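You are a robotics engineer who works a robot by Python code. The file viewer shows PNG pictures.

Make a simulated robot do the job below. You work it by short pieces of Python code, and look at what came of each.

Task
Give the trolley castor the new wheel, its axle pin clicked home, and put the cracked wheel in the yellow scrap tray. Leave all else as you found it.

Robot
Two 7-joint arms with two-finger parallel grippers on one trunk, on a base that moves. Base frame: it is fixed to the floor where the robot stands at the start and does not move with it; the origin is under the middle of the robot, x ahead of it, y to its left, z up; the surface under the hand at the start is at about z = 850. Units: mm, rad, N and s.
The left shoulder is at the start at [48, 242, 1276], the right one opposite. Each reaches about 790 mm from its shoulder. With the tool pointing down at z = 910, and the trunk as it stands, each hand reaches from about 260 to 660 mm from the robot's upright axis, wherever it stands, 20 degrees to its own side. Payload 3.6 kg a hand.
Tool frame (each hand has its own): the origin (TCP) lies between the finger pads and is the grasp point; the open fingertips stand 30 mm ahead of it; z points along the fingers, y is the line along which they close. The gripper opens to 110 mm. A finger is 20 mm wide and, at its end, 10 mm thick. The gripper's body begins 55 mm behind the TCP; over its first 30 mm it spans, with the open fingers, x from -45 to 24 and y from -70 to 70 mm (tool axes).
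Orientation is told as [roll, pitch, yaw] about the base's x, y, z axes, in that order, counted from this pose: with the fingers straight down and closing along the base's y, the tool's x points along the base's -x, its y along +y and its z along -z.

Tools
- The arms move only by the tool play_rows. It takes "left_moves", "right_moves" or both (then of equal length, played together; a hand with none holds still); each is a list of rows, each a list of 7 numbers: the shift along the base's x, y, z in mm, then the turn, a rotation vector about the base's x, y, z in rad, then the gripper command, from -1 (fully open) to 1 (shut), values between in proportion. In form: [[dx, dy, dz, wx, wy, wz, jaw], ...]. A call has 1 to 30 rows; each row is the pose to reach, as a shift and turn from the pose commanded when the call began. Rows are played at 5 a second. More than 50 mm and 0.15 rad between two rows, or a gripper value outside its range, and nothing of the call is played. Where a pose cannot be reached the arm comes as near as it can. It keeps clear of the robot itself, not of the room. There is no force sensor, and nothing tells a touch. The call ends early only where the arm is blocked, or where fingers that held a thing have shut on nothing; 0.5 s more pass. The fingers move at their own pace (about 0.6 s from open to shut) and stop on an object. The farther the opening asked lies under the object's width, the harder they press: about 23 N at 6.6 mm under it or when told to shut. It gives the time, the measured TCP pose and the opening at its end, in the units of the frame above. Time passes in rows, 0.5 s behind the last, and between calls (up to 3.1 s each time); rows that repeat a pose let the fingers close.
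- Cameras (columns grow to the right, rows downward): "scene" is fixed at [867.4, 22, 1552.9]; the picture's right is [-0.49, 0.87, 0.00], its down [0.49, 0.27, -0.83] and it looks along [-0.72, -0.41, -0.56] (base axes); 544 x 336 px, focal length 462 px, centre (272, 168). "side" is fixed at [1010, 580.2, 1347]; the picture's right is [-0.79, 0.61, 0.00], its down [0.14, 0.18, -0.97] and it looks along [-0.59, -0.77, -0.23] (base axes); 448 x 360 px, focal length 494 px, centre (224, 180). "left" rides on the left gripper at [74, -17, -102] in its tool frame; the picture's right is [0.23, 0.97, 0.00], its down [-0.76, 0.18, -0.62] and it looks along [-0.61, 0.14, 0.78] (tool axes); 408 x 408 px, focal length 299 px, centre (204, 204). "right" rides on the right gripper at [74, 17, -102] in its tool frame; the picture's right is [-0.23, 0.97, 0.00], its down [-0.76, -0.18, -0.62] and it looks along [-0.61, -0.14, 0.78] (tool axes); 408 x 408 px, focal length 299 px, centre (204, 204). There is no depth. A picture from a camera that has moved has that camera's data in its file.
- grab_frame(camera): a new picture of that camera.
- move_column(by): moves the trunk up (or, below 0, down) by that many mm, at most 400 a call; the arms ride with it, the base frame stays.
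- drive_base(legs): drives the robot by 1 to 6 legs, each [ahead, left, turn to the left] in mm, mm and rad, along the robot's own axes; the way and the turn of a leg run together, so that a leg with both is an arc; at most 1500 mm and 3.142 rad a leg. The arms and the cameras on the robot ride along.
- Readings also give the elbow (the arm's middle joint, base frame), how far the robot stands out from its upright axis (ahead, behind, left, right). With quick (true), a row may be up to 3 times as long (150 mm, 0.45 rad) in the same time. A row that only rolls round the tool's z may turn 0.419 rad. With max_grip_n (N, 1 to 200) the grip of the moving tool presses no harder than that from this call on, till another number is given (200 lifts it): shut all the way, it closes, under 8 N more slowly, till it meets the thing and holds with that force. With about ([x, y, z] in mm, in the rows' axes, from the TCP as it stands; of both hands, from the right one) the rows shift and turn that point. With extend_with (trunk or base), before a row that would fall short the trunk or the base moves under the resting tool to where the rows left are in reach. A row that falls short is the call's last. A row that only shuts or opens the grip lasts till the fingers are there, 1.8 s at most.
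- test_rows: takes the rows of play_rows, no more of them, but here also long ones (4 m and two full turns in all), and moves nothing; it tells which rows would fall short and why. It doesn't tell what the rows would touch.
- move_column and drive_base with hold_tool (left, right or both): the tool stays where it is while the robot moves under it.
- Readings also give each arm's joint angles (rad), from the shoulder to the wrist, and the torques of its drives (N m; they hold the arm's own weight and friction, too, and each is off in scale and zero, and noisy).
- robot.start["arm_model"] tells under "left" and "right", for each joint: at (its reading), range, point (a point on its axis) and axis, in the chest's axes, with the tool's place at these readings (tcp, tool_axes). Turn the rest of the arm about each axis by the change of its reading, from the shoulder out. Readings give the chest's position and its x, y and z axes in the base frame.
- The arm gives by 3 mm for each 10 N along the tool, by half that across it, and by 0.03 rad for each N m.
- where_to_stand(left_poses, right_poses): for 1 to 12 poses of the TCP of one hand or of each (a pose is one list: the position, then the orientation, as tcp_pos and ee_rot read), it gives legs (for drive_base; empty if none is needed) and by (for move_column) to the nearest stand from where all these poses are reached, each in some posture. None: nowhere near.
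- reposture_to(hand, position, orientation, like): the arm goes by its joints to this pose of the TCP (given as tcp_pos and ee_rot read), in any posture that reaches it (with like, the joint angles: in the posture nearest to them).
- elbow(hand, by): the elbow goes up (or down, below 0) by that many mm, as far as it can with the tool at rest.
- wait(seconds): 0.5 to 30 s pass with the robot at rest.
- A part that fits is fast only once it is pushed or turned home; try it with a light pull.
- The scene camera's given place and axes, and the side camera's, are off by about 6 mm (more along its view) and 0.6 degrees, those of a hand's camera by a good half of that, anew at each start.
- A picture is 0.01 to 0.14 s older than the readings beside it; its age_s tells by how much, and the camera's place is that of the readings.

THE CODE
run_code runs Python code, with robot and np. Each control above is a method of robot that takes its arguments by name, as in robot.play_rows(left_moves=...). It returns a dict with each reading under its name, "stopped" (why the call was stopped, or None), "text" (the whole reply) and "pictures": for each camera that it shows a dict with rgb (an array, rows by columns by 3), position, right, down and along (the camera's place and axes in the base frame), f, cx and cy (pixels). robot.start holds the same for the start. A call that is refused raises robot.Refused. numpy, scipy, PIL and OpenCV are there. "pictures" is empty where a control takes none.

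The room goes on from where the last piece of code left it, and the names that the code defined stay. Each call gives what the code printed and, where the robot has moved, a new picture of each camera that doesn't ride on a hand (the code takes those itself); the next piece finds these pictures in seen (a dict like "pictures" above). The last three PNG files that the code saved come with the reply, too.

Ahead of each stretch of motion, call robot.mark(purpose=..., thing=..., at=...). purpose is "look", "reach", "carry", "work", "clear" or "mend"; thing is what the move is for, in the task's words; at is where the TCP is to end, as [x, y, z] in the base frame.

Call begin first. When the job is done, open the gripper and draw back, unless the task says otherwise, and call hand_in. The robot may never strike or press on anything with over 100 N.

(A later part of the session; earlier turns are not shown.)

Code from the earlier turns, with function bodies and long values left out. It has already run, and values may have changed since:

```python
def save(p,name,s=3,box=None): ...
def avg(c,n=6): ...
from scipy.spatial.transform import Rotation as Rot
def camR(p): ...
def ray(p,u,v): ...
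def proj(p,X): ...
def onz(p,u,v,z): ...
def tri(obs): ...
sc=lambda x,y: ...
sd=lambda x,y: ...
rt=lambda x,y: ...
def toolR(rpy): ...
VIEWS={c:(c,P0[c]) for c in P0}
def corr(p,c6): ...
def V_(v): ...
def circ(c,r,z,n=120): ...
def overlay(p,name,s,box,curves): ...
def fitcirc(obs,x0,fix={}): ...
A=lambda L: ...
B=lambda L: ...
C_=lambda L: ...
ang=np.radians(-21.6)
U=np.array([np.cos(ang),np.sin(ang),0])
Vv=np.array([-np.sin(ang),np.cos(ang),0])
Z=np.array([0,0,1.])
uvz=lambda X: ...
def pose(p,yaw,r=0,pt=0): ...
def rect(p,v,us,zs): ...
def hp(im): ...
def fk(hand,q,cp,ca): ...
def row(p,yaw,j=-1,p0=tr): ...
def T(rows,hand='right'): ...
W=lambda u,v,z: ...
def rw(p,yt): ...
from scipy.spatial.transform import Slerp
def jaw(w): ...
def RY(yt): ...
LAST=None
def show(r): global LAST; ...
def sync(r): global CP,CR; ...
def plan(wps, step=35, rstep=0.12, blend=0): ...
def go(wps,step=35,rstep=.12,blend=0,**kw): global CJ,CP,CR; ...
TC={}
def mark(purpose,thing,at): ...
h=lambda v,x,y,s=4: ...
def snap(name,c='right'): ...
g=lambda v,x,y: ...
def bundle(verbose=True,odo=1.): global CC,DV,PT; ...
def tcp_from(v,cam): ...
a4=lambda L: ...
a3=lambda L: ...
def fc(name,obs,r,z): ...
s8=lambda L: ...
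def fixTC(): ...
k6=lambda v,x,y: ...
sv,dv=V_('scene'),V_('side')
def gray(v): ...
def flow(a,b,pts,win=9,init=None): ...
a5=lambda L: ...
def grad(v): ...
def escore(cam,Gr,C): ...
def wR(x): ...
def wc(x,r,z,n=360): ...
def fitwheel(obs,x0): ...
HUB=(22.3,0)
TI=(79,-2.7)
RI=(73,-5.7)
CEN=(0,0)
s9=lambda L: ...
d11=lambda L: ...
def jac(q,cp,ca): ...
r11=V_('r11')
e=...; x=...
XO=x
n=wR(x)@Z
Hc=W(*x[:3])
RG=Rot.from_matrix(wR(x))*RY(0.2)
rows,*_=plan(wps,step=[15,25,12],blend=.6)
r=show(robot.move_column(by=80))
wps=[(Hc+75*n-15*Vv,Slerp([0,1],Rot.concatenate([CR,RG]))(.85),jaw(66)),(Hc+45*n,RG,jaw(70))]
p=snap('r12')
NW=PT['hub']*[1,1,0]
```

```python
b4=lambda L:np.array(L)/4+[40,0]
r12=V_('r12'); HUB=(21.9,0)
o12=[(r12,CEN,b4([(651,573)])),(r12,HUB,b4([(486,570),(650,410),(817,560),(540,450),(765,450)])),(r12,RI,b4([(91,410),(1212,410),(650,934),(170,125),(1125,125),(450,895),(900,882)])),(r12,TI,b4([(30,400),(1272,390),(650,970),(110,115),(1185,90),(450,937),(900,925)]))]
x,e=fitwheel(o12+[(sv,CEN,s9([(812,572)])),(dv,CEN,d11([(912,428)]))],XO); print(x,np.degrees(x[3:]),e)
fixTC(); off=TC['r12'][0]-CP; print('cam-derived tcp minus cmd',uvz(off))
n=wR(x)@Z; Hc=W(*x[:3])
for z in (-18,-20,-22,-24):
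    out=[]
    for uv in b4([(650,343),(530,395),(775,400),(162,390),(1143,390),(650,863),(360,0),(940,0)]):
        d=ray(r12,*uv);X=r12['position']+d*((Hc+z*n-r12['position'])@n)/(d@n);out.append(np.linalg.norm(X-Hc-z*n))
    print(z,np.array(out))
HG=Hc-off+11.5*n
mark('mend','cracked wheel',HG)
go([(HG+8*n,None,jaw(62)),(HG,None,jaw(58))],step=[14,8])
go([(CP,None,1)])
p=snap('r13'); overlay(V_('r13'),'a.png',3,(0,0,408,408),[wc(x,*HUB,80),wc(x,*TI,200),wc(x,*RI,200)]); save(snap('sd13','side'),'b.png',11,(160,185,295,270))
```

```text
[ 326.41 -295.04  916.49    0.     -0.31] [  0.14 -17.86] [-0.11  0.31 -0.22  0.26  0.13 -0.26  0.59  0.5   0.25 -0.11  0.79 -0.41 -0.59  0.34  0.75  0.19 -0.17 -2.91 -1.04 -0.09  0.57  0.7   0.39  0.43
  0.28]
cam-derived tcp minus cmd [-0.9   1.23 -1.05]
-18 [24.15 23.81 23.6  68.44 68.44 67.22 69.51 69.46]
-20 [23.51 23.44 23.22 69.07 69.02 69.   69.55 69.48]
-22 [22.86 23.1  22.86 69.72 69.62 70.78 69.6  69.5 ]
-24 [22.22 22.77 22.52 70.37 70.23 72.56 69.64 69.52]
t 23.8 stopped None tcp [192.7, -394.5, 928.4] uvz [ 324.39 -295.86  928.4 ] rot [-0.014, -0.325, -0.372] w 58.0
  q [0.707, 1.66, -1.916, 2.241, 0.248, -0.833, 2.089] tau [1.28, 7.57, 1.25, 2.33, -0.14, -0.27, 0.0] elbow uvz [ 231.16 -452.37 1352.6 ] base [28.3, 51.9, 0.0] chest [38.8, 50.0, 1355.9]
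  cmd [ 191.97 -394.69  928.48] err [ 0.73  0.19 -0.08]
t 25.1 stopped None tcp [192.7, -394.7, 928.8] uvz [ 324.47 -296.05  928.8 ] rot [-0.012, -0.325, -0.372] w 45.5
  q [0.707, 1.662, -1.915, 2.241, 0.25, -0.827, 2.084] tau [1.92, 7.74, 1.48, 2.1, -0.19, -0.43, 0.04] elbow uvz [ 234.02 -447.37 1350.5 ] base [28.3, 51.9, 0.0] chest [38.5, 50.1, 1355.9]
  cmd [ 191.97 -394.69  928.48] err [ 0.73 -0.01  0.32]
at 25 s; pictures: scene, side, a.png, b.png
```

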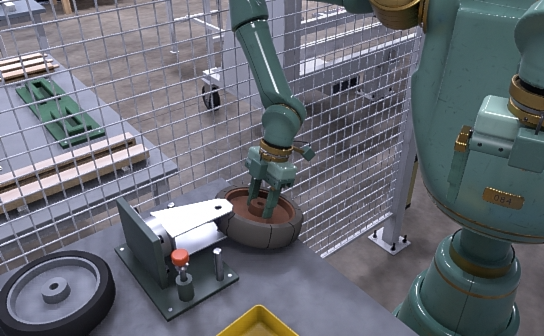

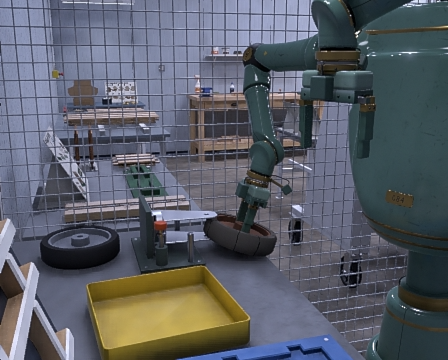

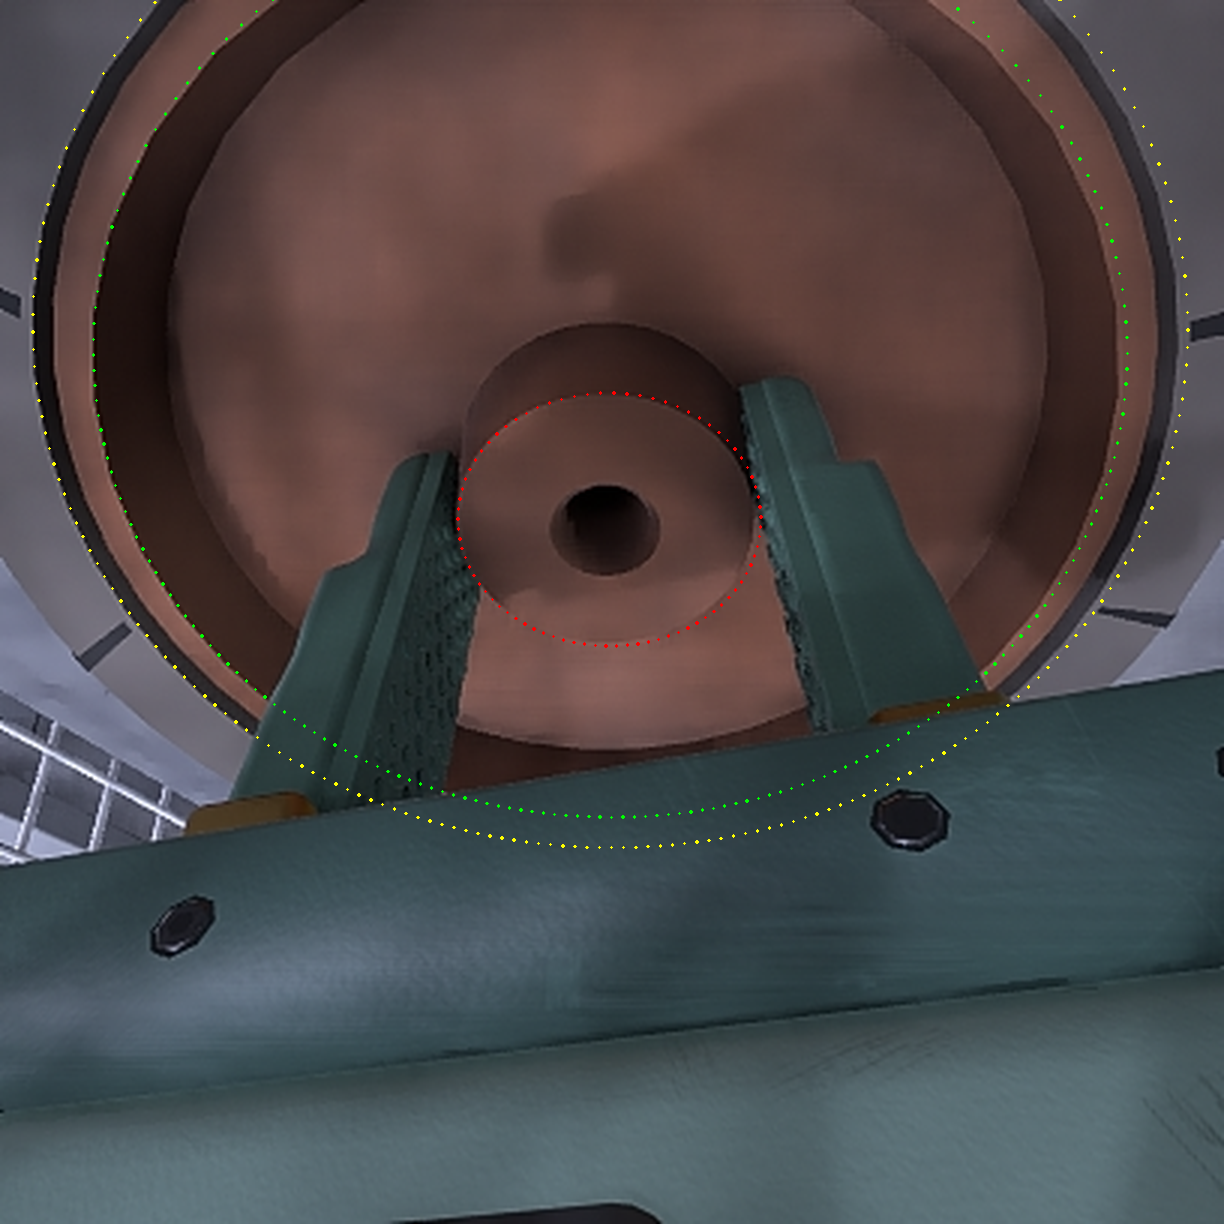

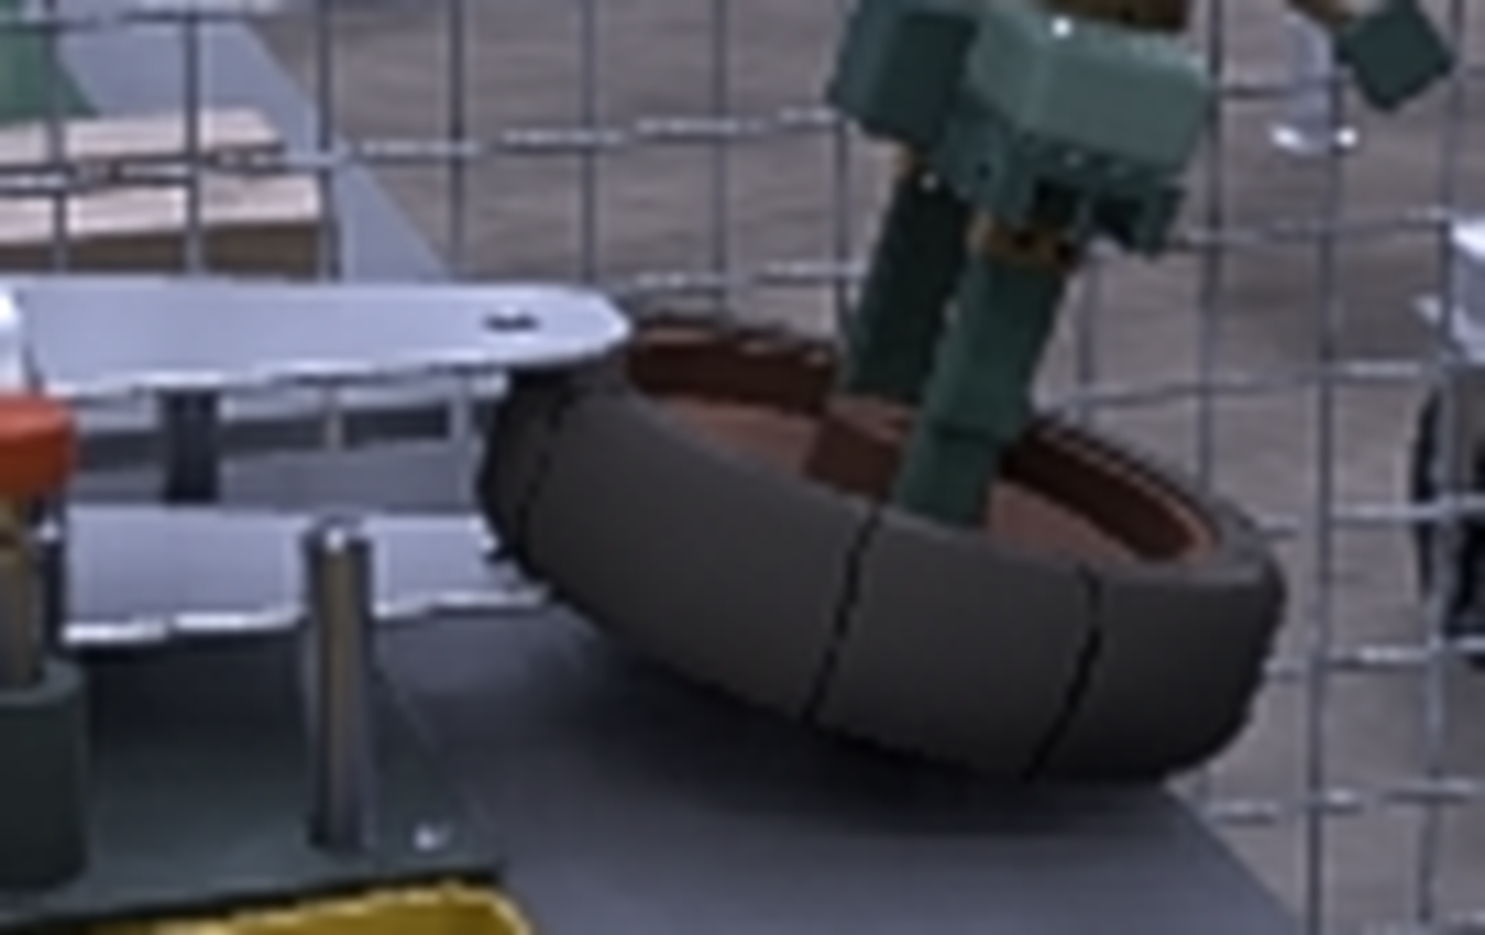

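```python
Pv=Hc+wR(x)@(80*U-26*Z)-off
rv_=(RY(0.2)*CR.inv()).as_rotvec()
wps=[(Pv+Rot.from_rotvec(rv_*s).apply(CP-Pv)+3.5*Z*s**.5,Rot.from_rotvec(rv_*s)*CR) for s in (.06,.18,.34,.52,.7,.87,1)]
mark('mend','cracked wheel',wps[-1][0])
go(wps)
p=snap('r14'); save(p,'a.png',3); save(snap('sd14','side'),'b.png',11,(160,185,295,270)); save(snap('sc14','scene'),'c.png',9,(170,140,320,270))
fixTC(); print('cam-derived tcp minus cmd',uvz(TC['r14'][0]-CP))
print(flow('r13','r14',a3([(15,305),(125,632),(1195,330),(1105,612),(605,490)]),15).T)
```

```text
t 27.7 stopped None tcp [198.9, -397.1, 959.1] uvz [ 331.11 -295.99  959.1 ] rot [-0.001, 0.0, -0.374] w 45.3
  q [0.696, 1.728, -1.627, 2.21, 1.204, -0.88, 1.349] tau [5.12, 10.03, 4.82, 2.62, -0.05, -0.06, -0.01] elbow uvz [ 223.59 -451.17 1372.1 ] base [28.3, 51.9, 0.0] chest [39.0, 49.2, 1356.6]
  cmd [ 199.41 -397.91  959.3 ] err [-0.51  0.81 -0.2 ]
cam-derived tcp minus cmd [-0.65  0.15 -1.44]
[[ 1.26 -1.66 -1.78 -1.08 -1.96]
 [-4.   -1.38  0.02  0.61 -2.  ]]
at 28 s; pictures: scene, side, a.png, b.png, c.png
```

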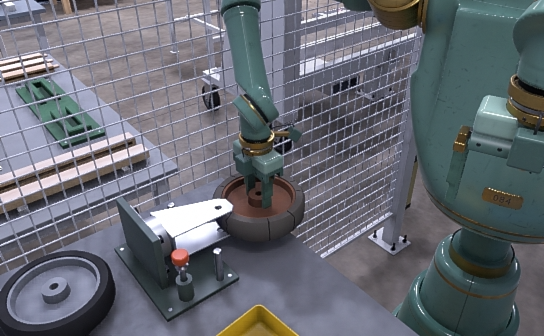

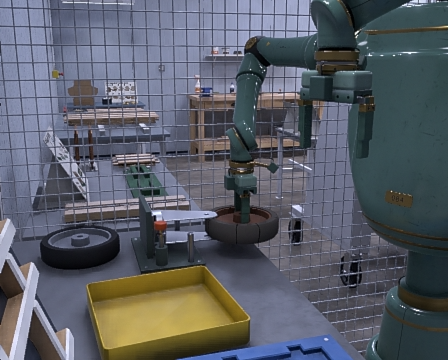

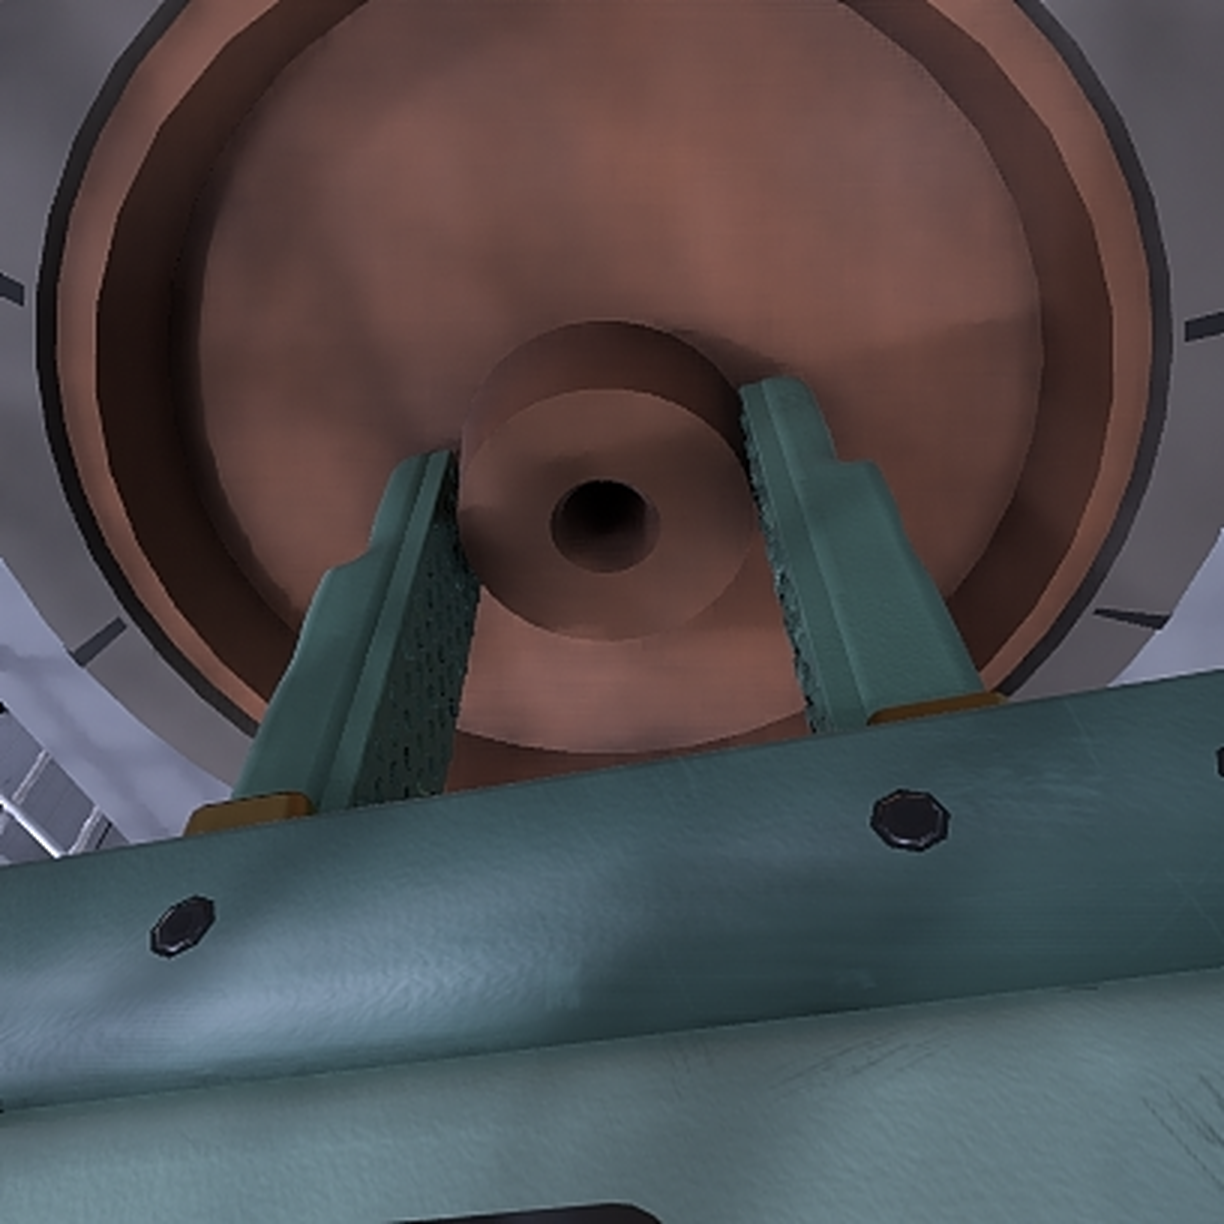

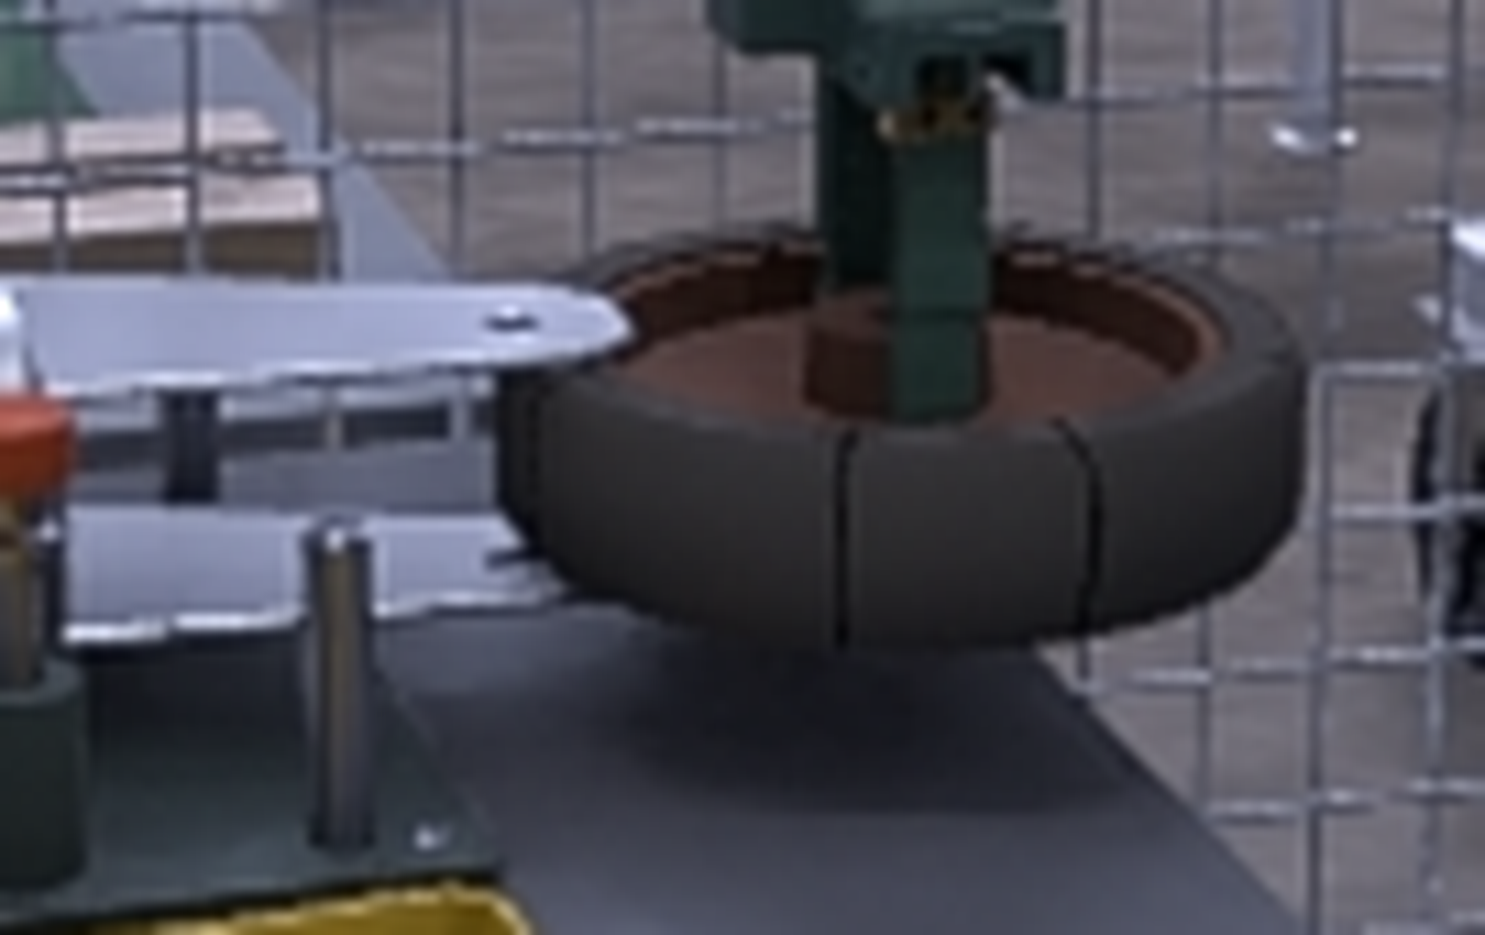

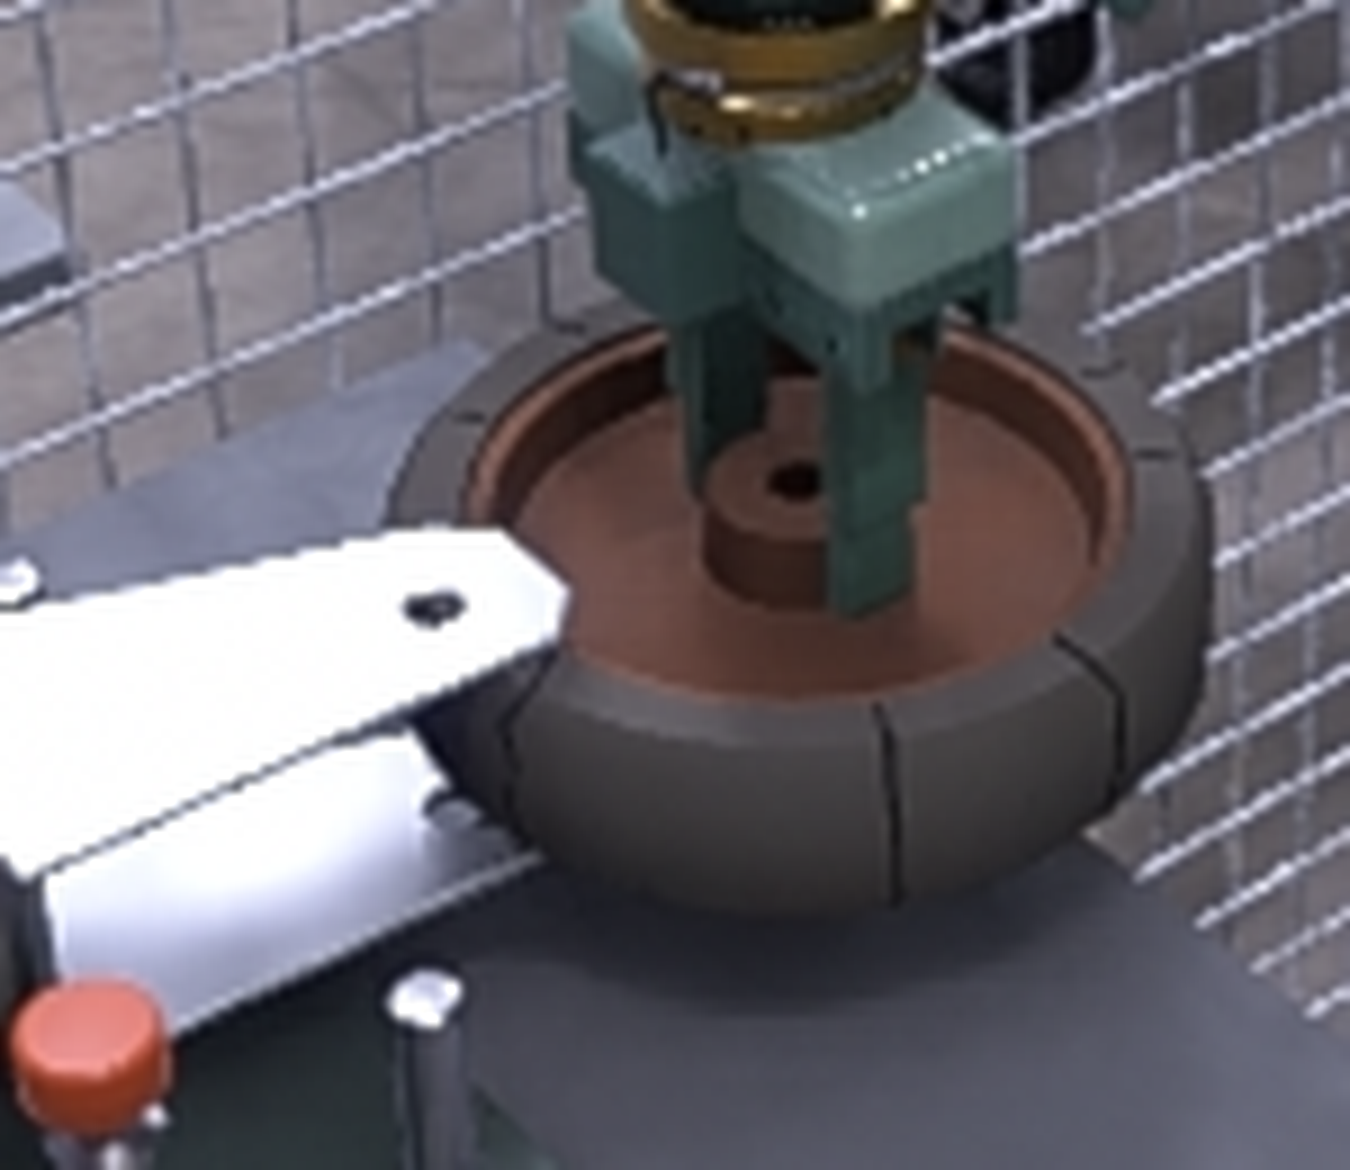

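```python
cs=[uvz(onz(dv,uv[0]/3,uv[1]/3,899.9)) for uv in [(612,797),(260,853),(752,957),(313,1050)]]; print(np.array(cs),np.mean(cs,0))
TR=W(*np.mean(cs,0)[:2],0)
mark('carry','cracked wheel',TR+919*Z)
go([(W(326,-280,958),),(W(326,-195,958),),(W(400,-80,992),),(TR+992*Z,),(TR+972*Z,)],step=[10,24,34,36,14],blend=.8)
p=snap('r15'); save(p,'a.png',2); 
overlay(corr(snap('sd15','side'),CC['side']),'b.png',7,(70,190,270,360),[circ(TR,100,900),circ(TR,100,862)])
print(flow('r14','r15',a3([(15,300),(120,628),(1195,330),(1105,612)]),15).T)
save(snap('sc15','scene'),'c.png',8,(120,170,320,336))
```

```text
[[484.89 -92.98 899.9 ]
 [738.29 -67.78 899.9 ]
 [460.98 157.74 899.9 ]
 [715.03 184.85 899.9 ]] [599.8   45.45 899.9 ]
t 31.8 stopped None tcp [575.3, -177.6, 971.3] uvz [600.28  46.65 971.3 ] rot [0.005, -0.002, -0.375] w 45.2
  q [1.152, 0.468, -1.37, 1.045, 1.702, -1.611, 1.429] tau [31.75, 2.05, 7.68, 2.79, -0.05, 0.0, 0.02] elbow uvz [ 413.65 -165.98 1230.7 ] base [28.3, 51.9, 0.0] chest [39.8, 48.3, 1356.5]
  cmd [ 574.41 -178.54  972.  ] err [ 0.89  0.94 -0.7 ]
[[ 1.6  -0.69 -1.02 -1.77]
 [-3.76 -2.76  1.67  0.96]]
at 32 s; pictures: scene, side, a.png, b.png, c.png
```

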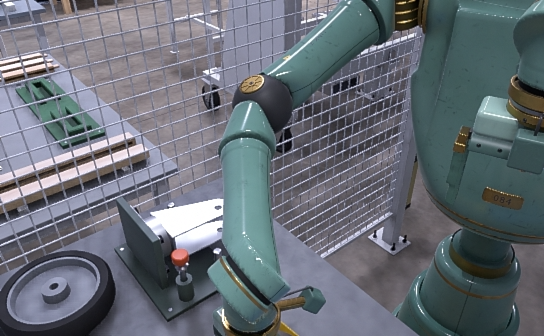

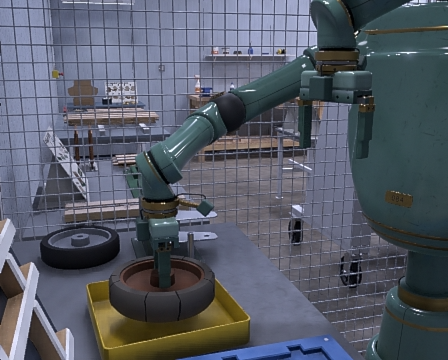

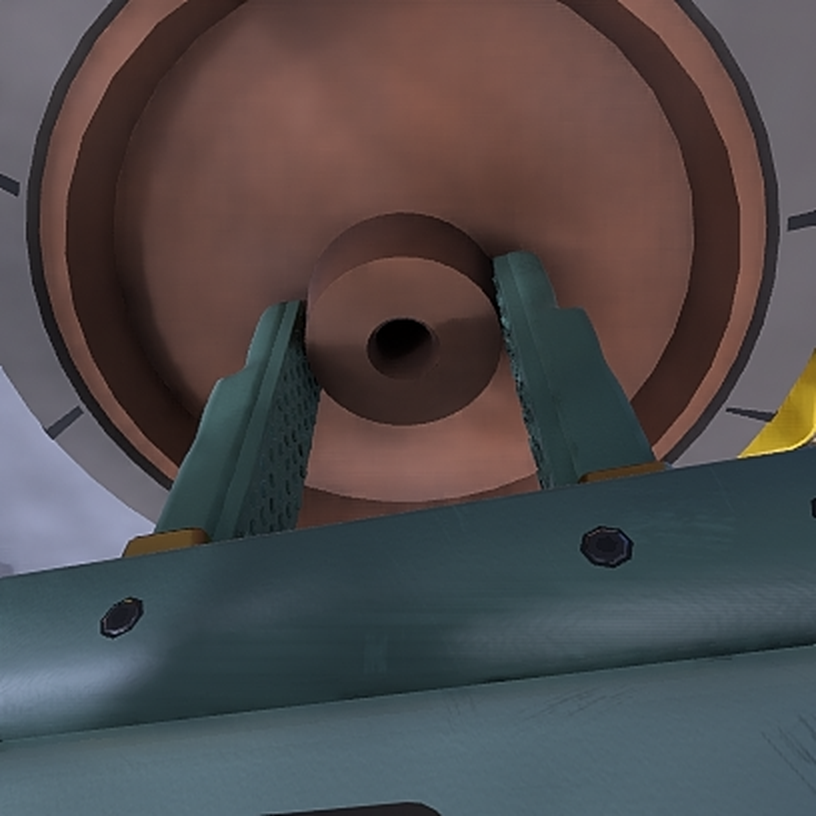

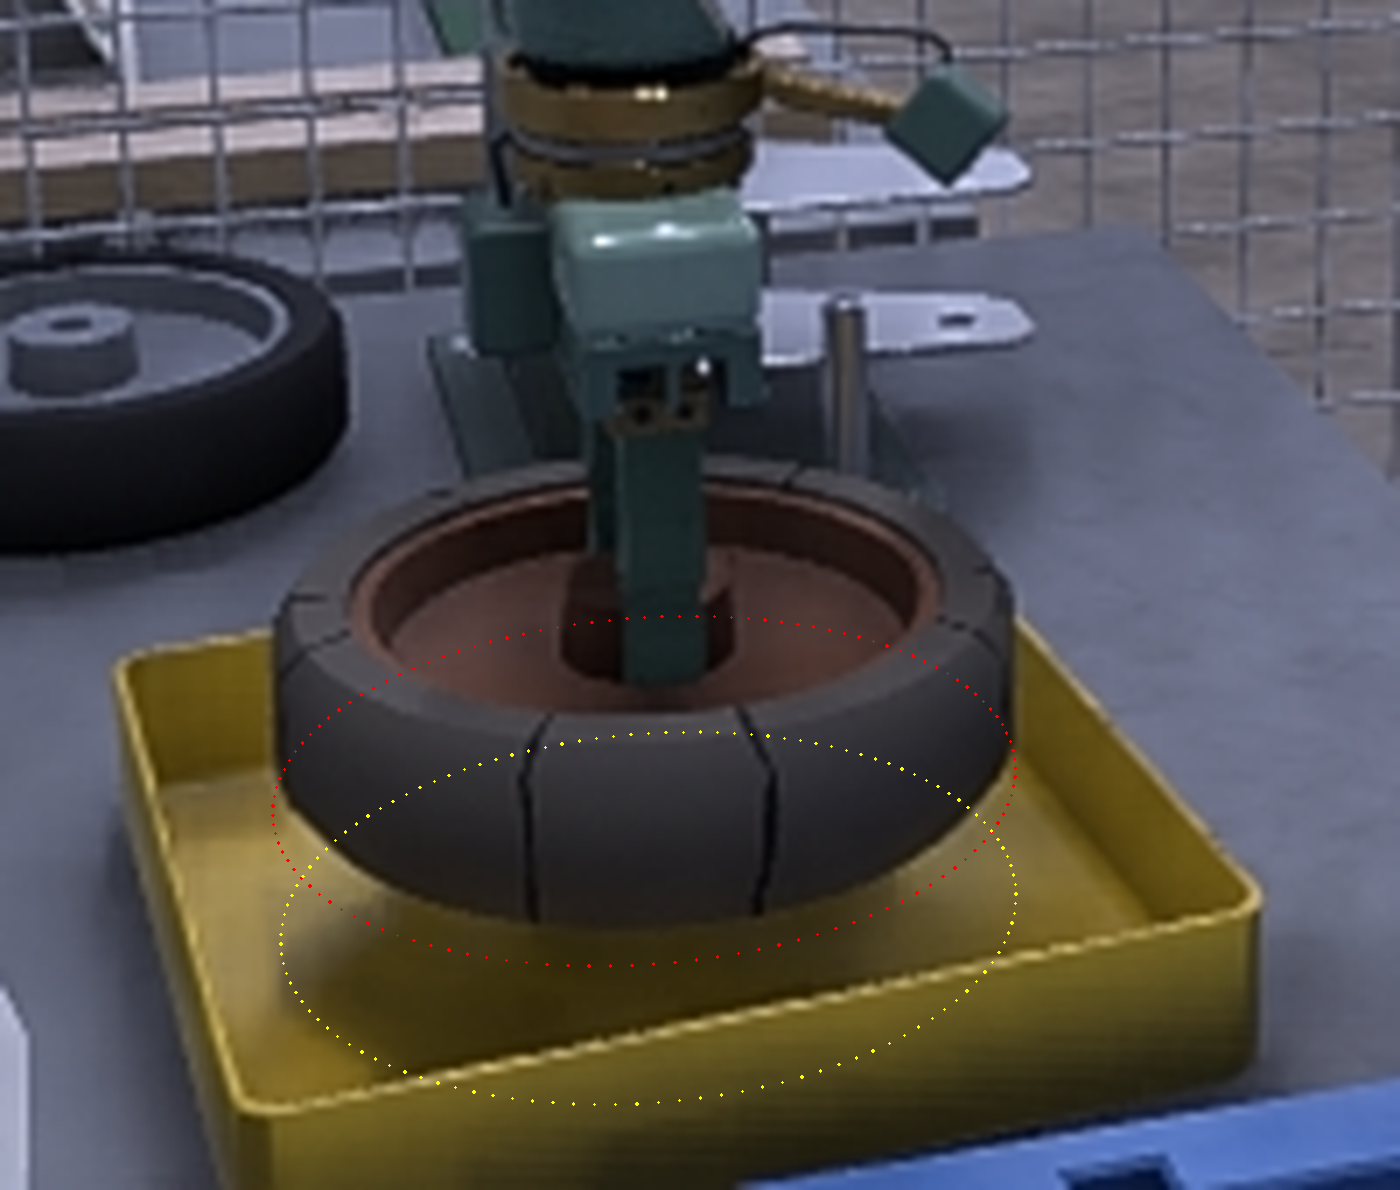

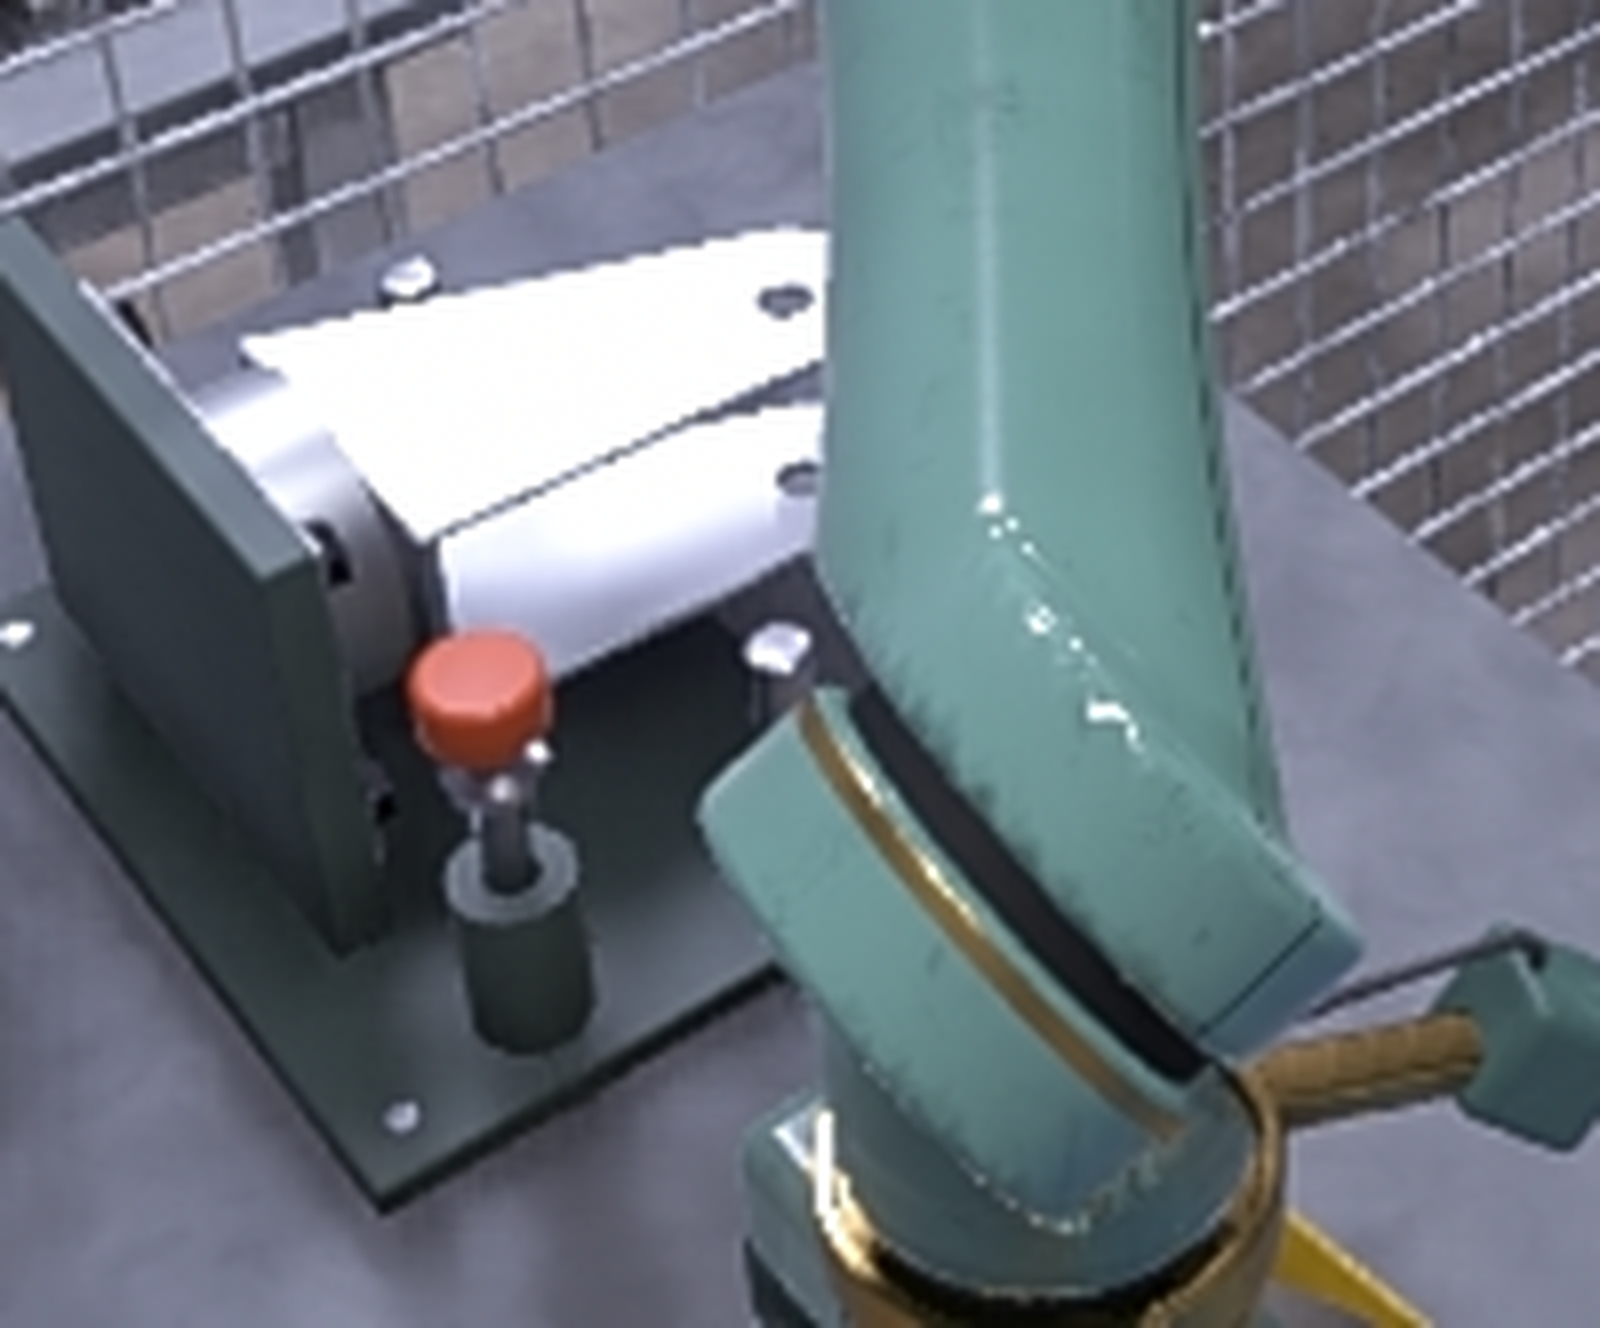

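```python
LOAD=LAST
go([(TR+928*Z,),(TR+918.5*Z,)],step=[15,5])
p=snap('r16'); save(p,'a.png',2); save(snap('sd16','side'),'b.png',7,(70,190,270,360))
print(flow('r15','r16',a3([(15,290),(120,620),(1195,335),(1100,615)]),15).T)
```

```text
t 33.5 stopped None tcp [572.8, -178.1, 922.1] uvz [598.14  45.27 922.1 ] rot [0.003, 0.0, -0.374] w 45.2
  q [1.082, 0.386, -1.363, 0.867, 1.625, -1.491, 1.297] tau [24.42, 1.09, 4.66, 2.32, 0.23, -0.14, -0.04] elbow uvz [ 402.29 -143.27 1211.9 ] base [28.3, 51.9, 0.0] chest [39.3, 48.6, 1356.5]
  cmd [ 574.41 -178.54  918.5 ] err [-1.61  0.44  3.6 ]
[[ 0.24 -0.21 -0.56 -0.6 ]
 [-0.13 -0.52  0.98  0.22]]
at 33 s; pictures: scene, side, a.png, b.png
```

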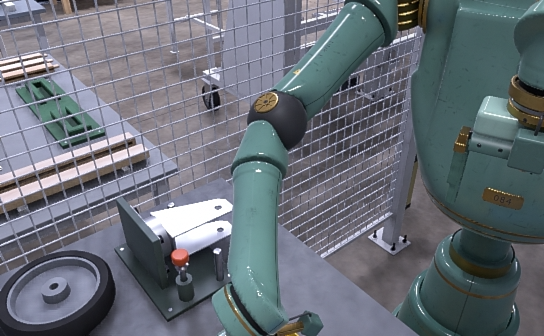

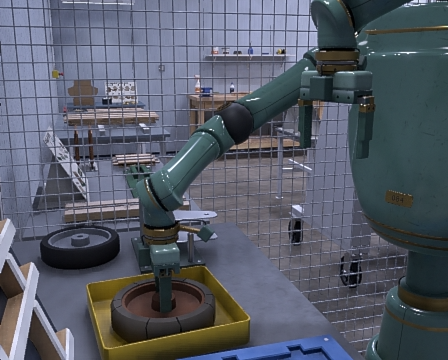

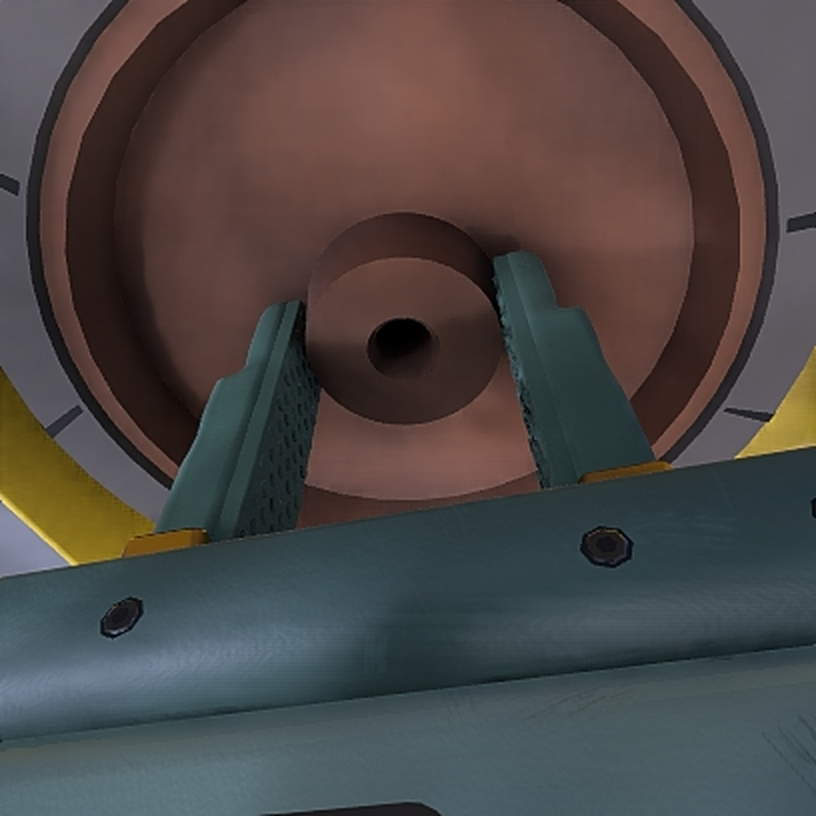

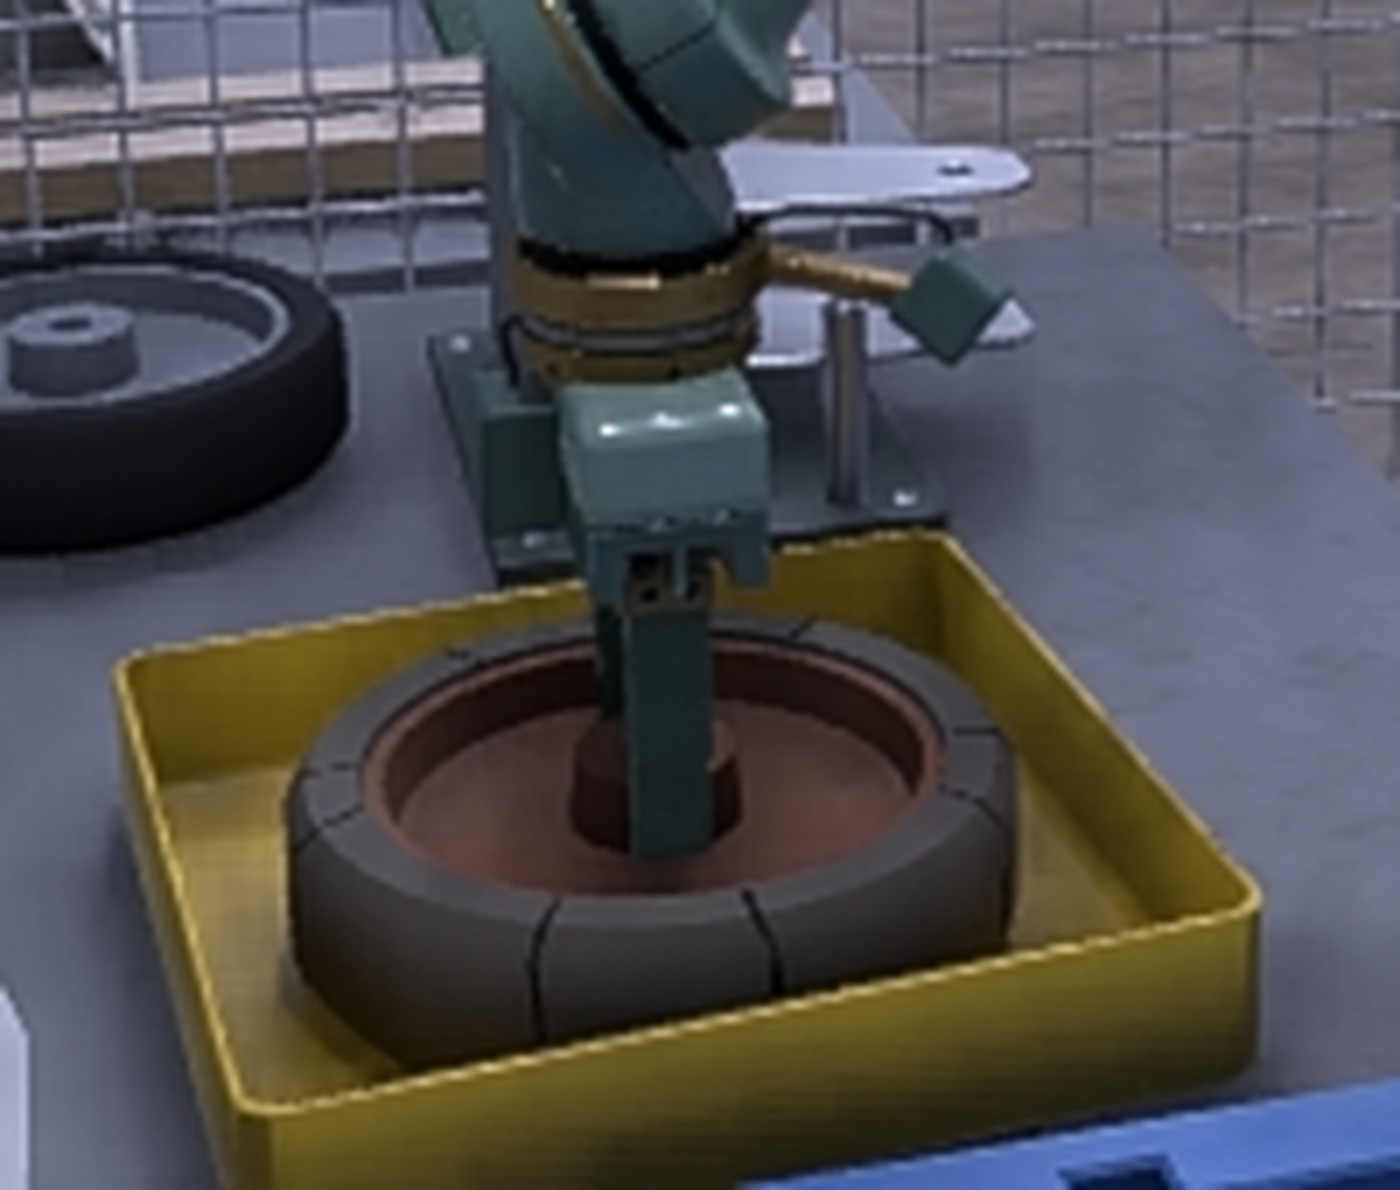

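```python
mark('clear','cracked wheel',TR+985*Z)
go([(TR+921*Z,None,jaw(68))])
mark('reach','new wheel',NW+914*Z)
go([(TR+985*Z,),(W(640,-130,1085),),(W(680,-320,1135),)],step=[28,42,38],blend=.9)
snap('sd17','side');snap('sc17','scene');snap('r17')
r=show(robot.drive_base(legs=[[3,-55,0.2]],hold_tool='right')); sync(r)
save(VIEWS['sd17'][1],'a.png',12,(130,190,240,280)); save(VIEWS['sc17'][1],'b.png',9,(110,170,280,320)); save(snap('r18'),'c.png',2)
```

```text
t 34.7 stopped None tcp [573.8, -179.5, 922.2] uvz [599.58  44.33 922.2 ] rot [0.002, 0.001, -0.376] w 68.2
  q [1.082, 0.384, -1.361, 0.864, 1.627, -1.492, 1.293] tau [22.77, 1.28, 3.92, 1.84, 0.04, -0.06, -0.04] elbow uvz [ 402.29 -143.27 1211.9 ] base [28.3, 51.9, 0.0] chest [38.9, 49.2, 1357.0]
  cmd [ 574.41 -178.54  921.  ] err [-0.61 -0.96  1.2 ]
t 37.9 stopped None tcp [515.0, -548.0, 1135.9] uvz [ 680.57 -319.93 1135.9 ] rot [0.002, 0.0, -0.373] w 68.2
  q [1.358, 1.005, -1.155, 0.757, 1.981, -1.969, 0.738] tau [17.34, 3.76, 3.46, 1.71, -0.1, 0.09, 0.01] elbow uvz [ 389.32 -319.95 1321.3 ] base [28.3, 51.9, 0.0] chest [39.2, 49.9, 1357.6]
  cmd [ 514.45 -547.85 1135.  ] err [ 0.55 -0.15  0.9 ]
t 40.3 stopped None tcp [511.2, -547.1, 1135.8] uvz [ 676.7 -320.5 1135.8] rot [-0.002, -0.003, -0.377] w 68.2
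  q [1.147, 1.494, -1.166, 1.337, 2.121, -1.82, 0.983] tau [10.71, 5.85, 5.99, 0.35, -0.01, -0.1, -0.03] elbow uvz [ 407.16 -407.64 1345.1 ] base [32.7, -4.6, 0.194] chest [46.9, -1.5, 1357.4]
at 40 s; pictures: scene, side, a.png, b.png, c.png
```

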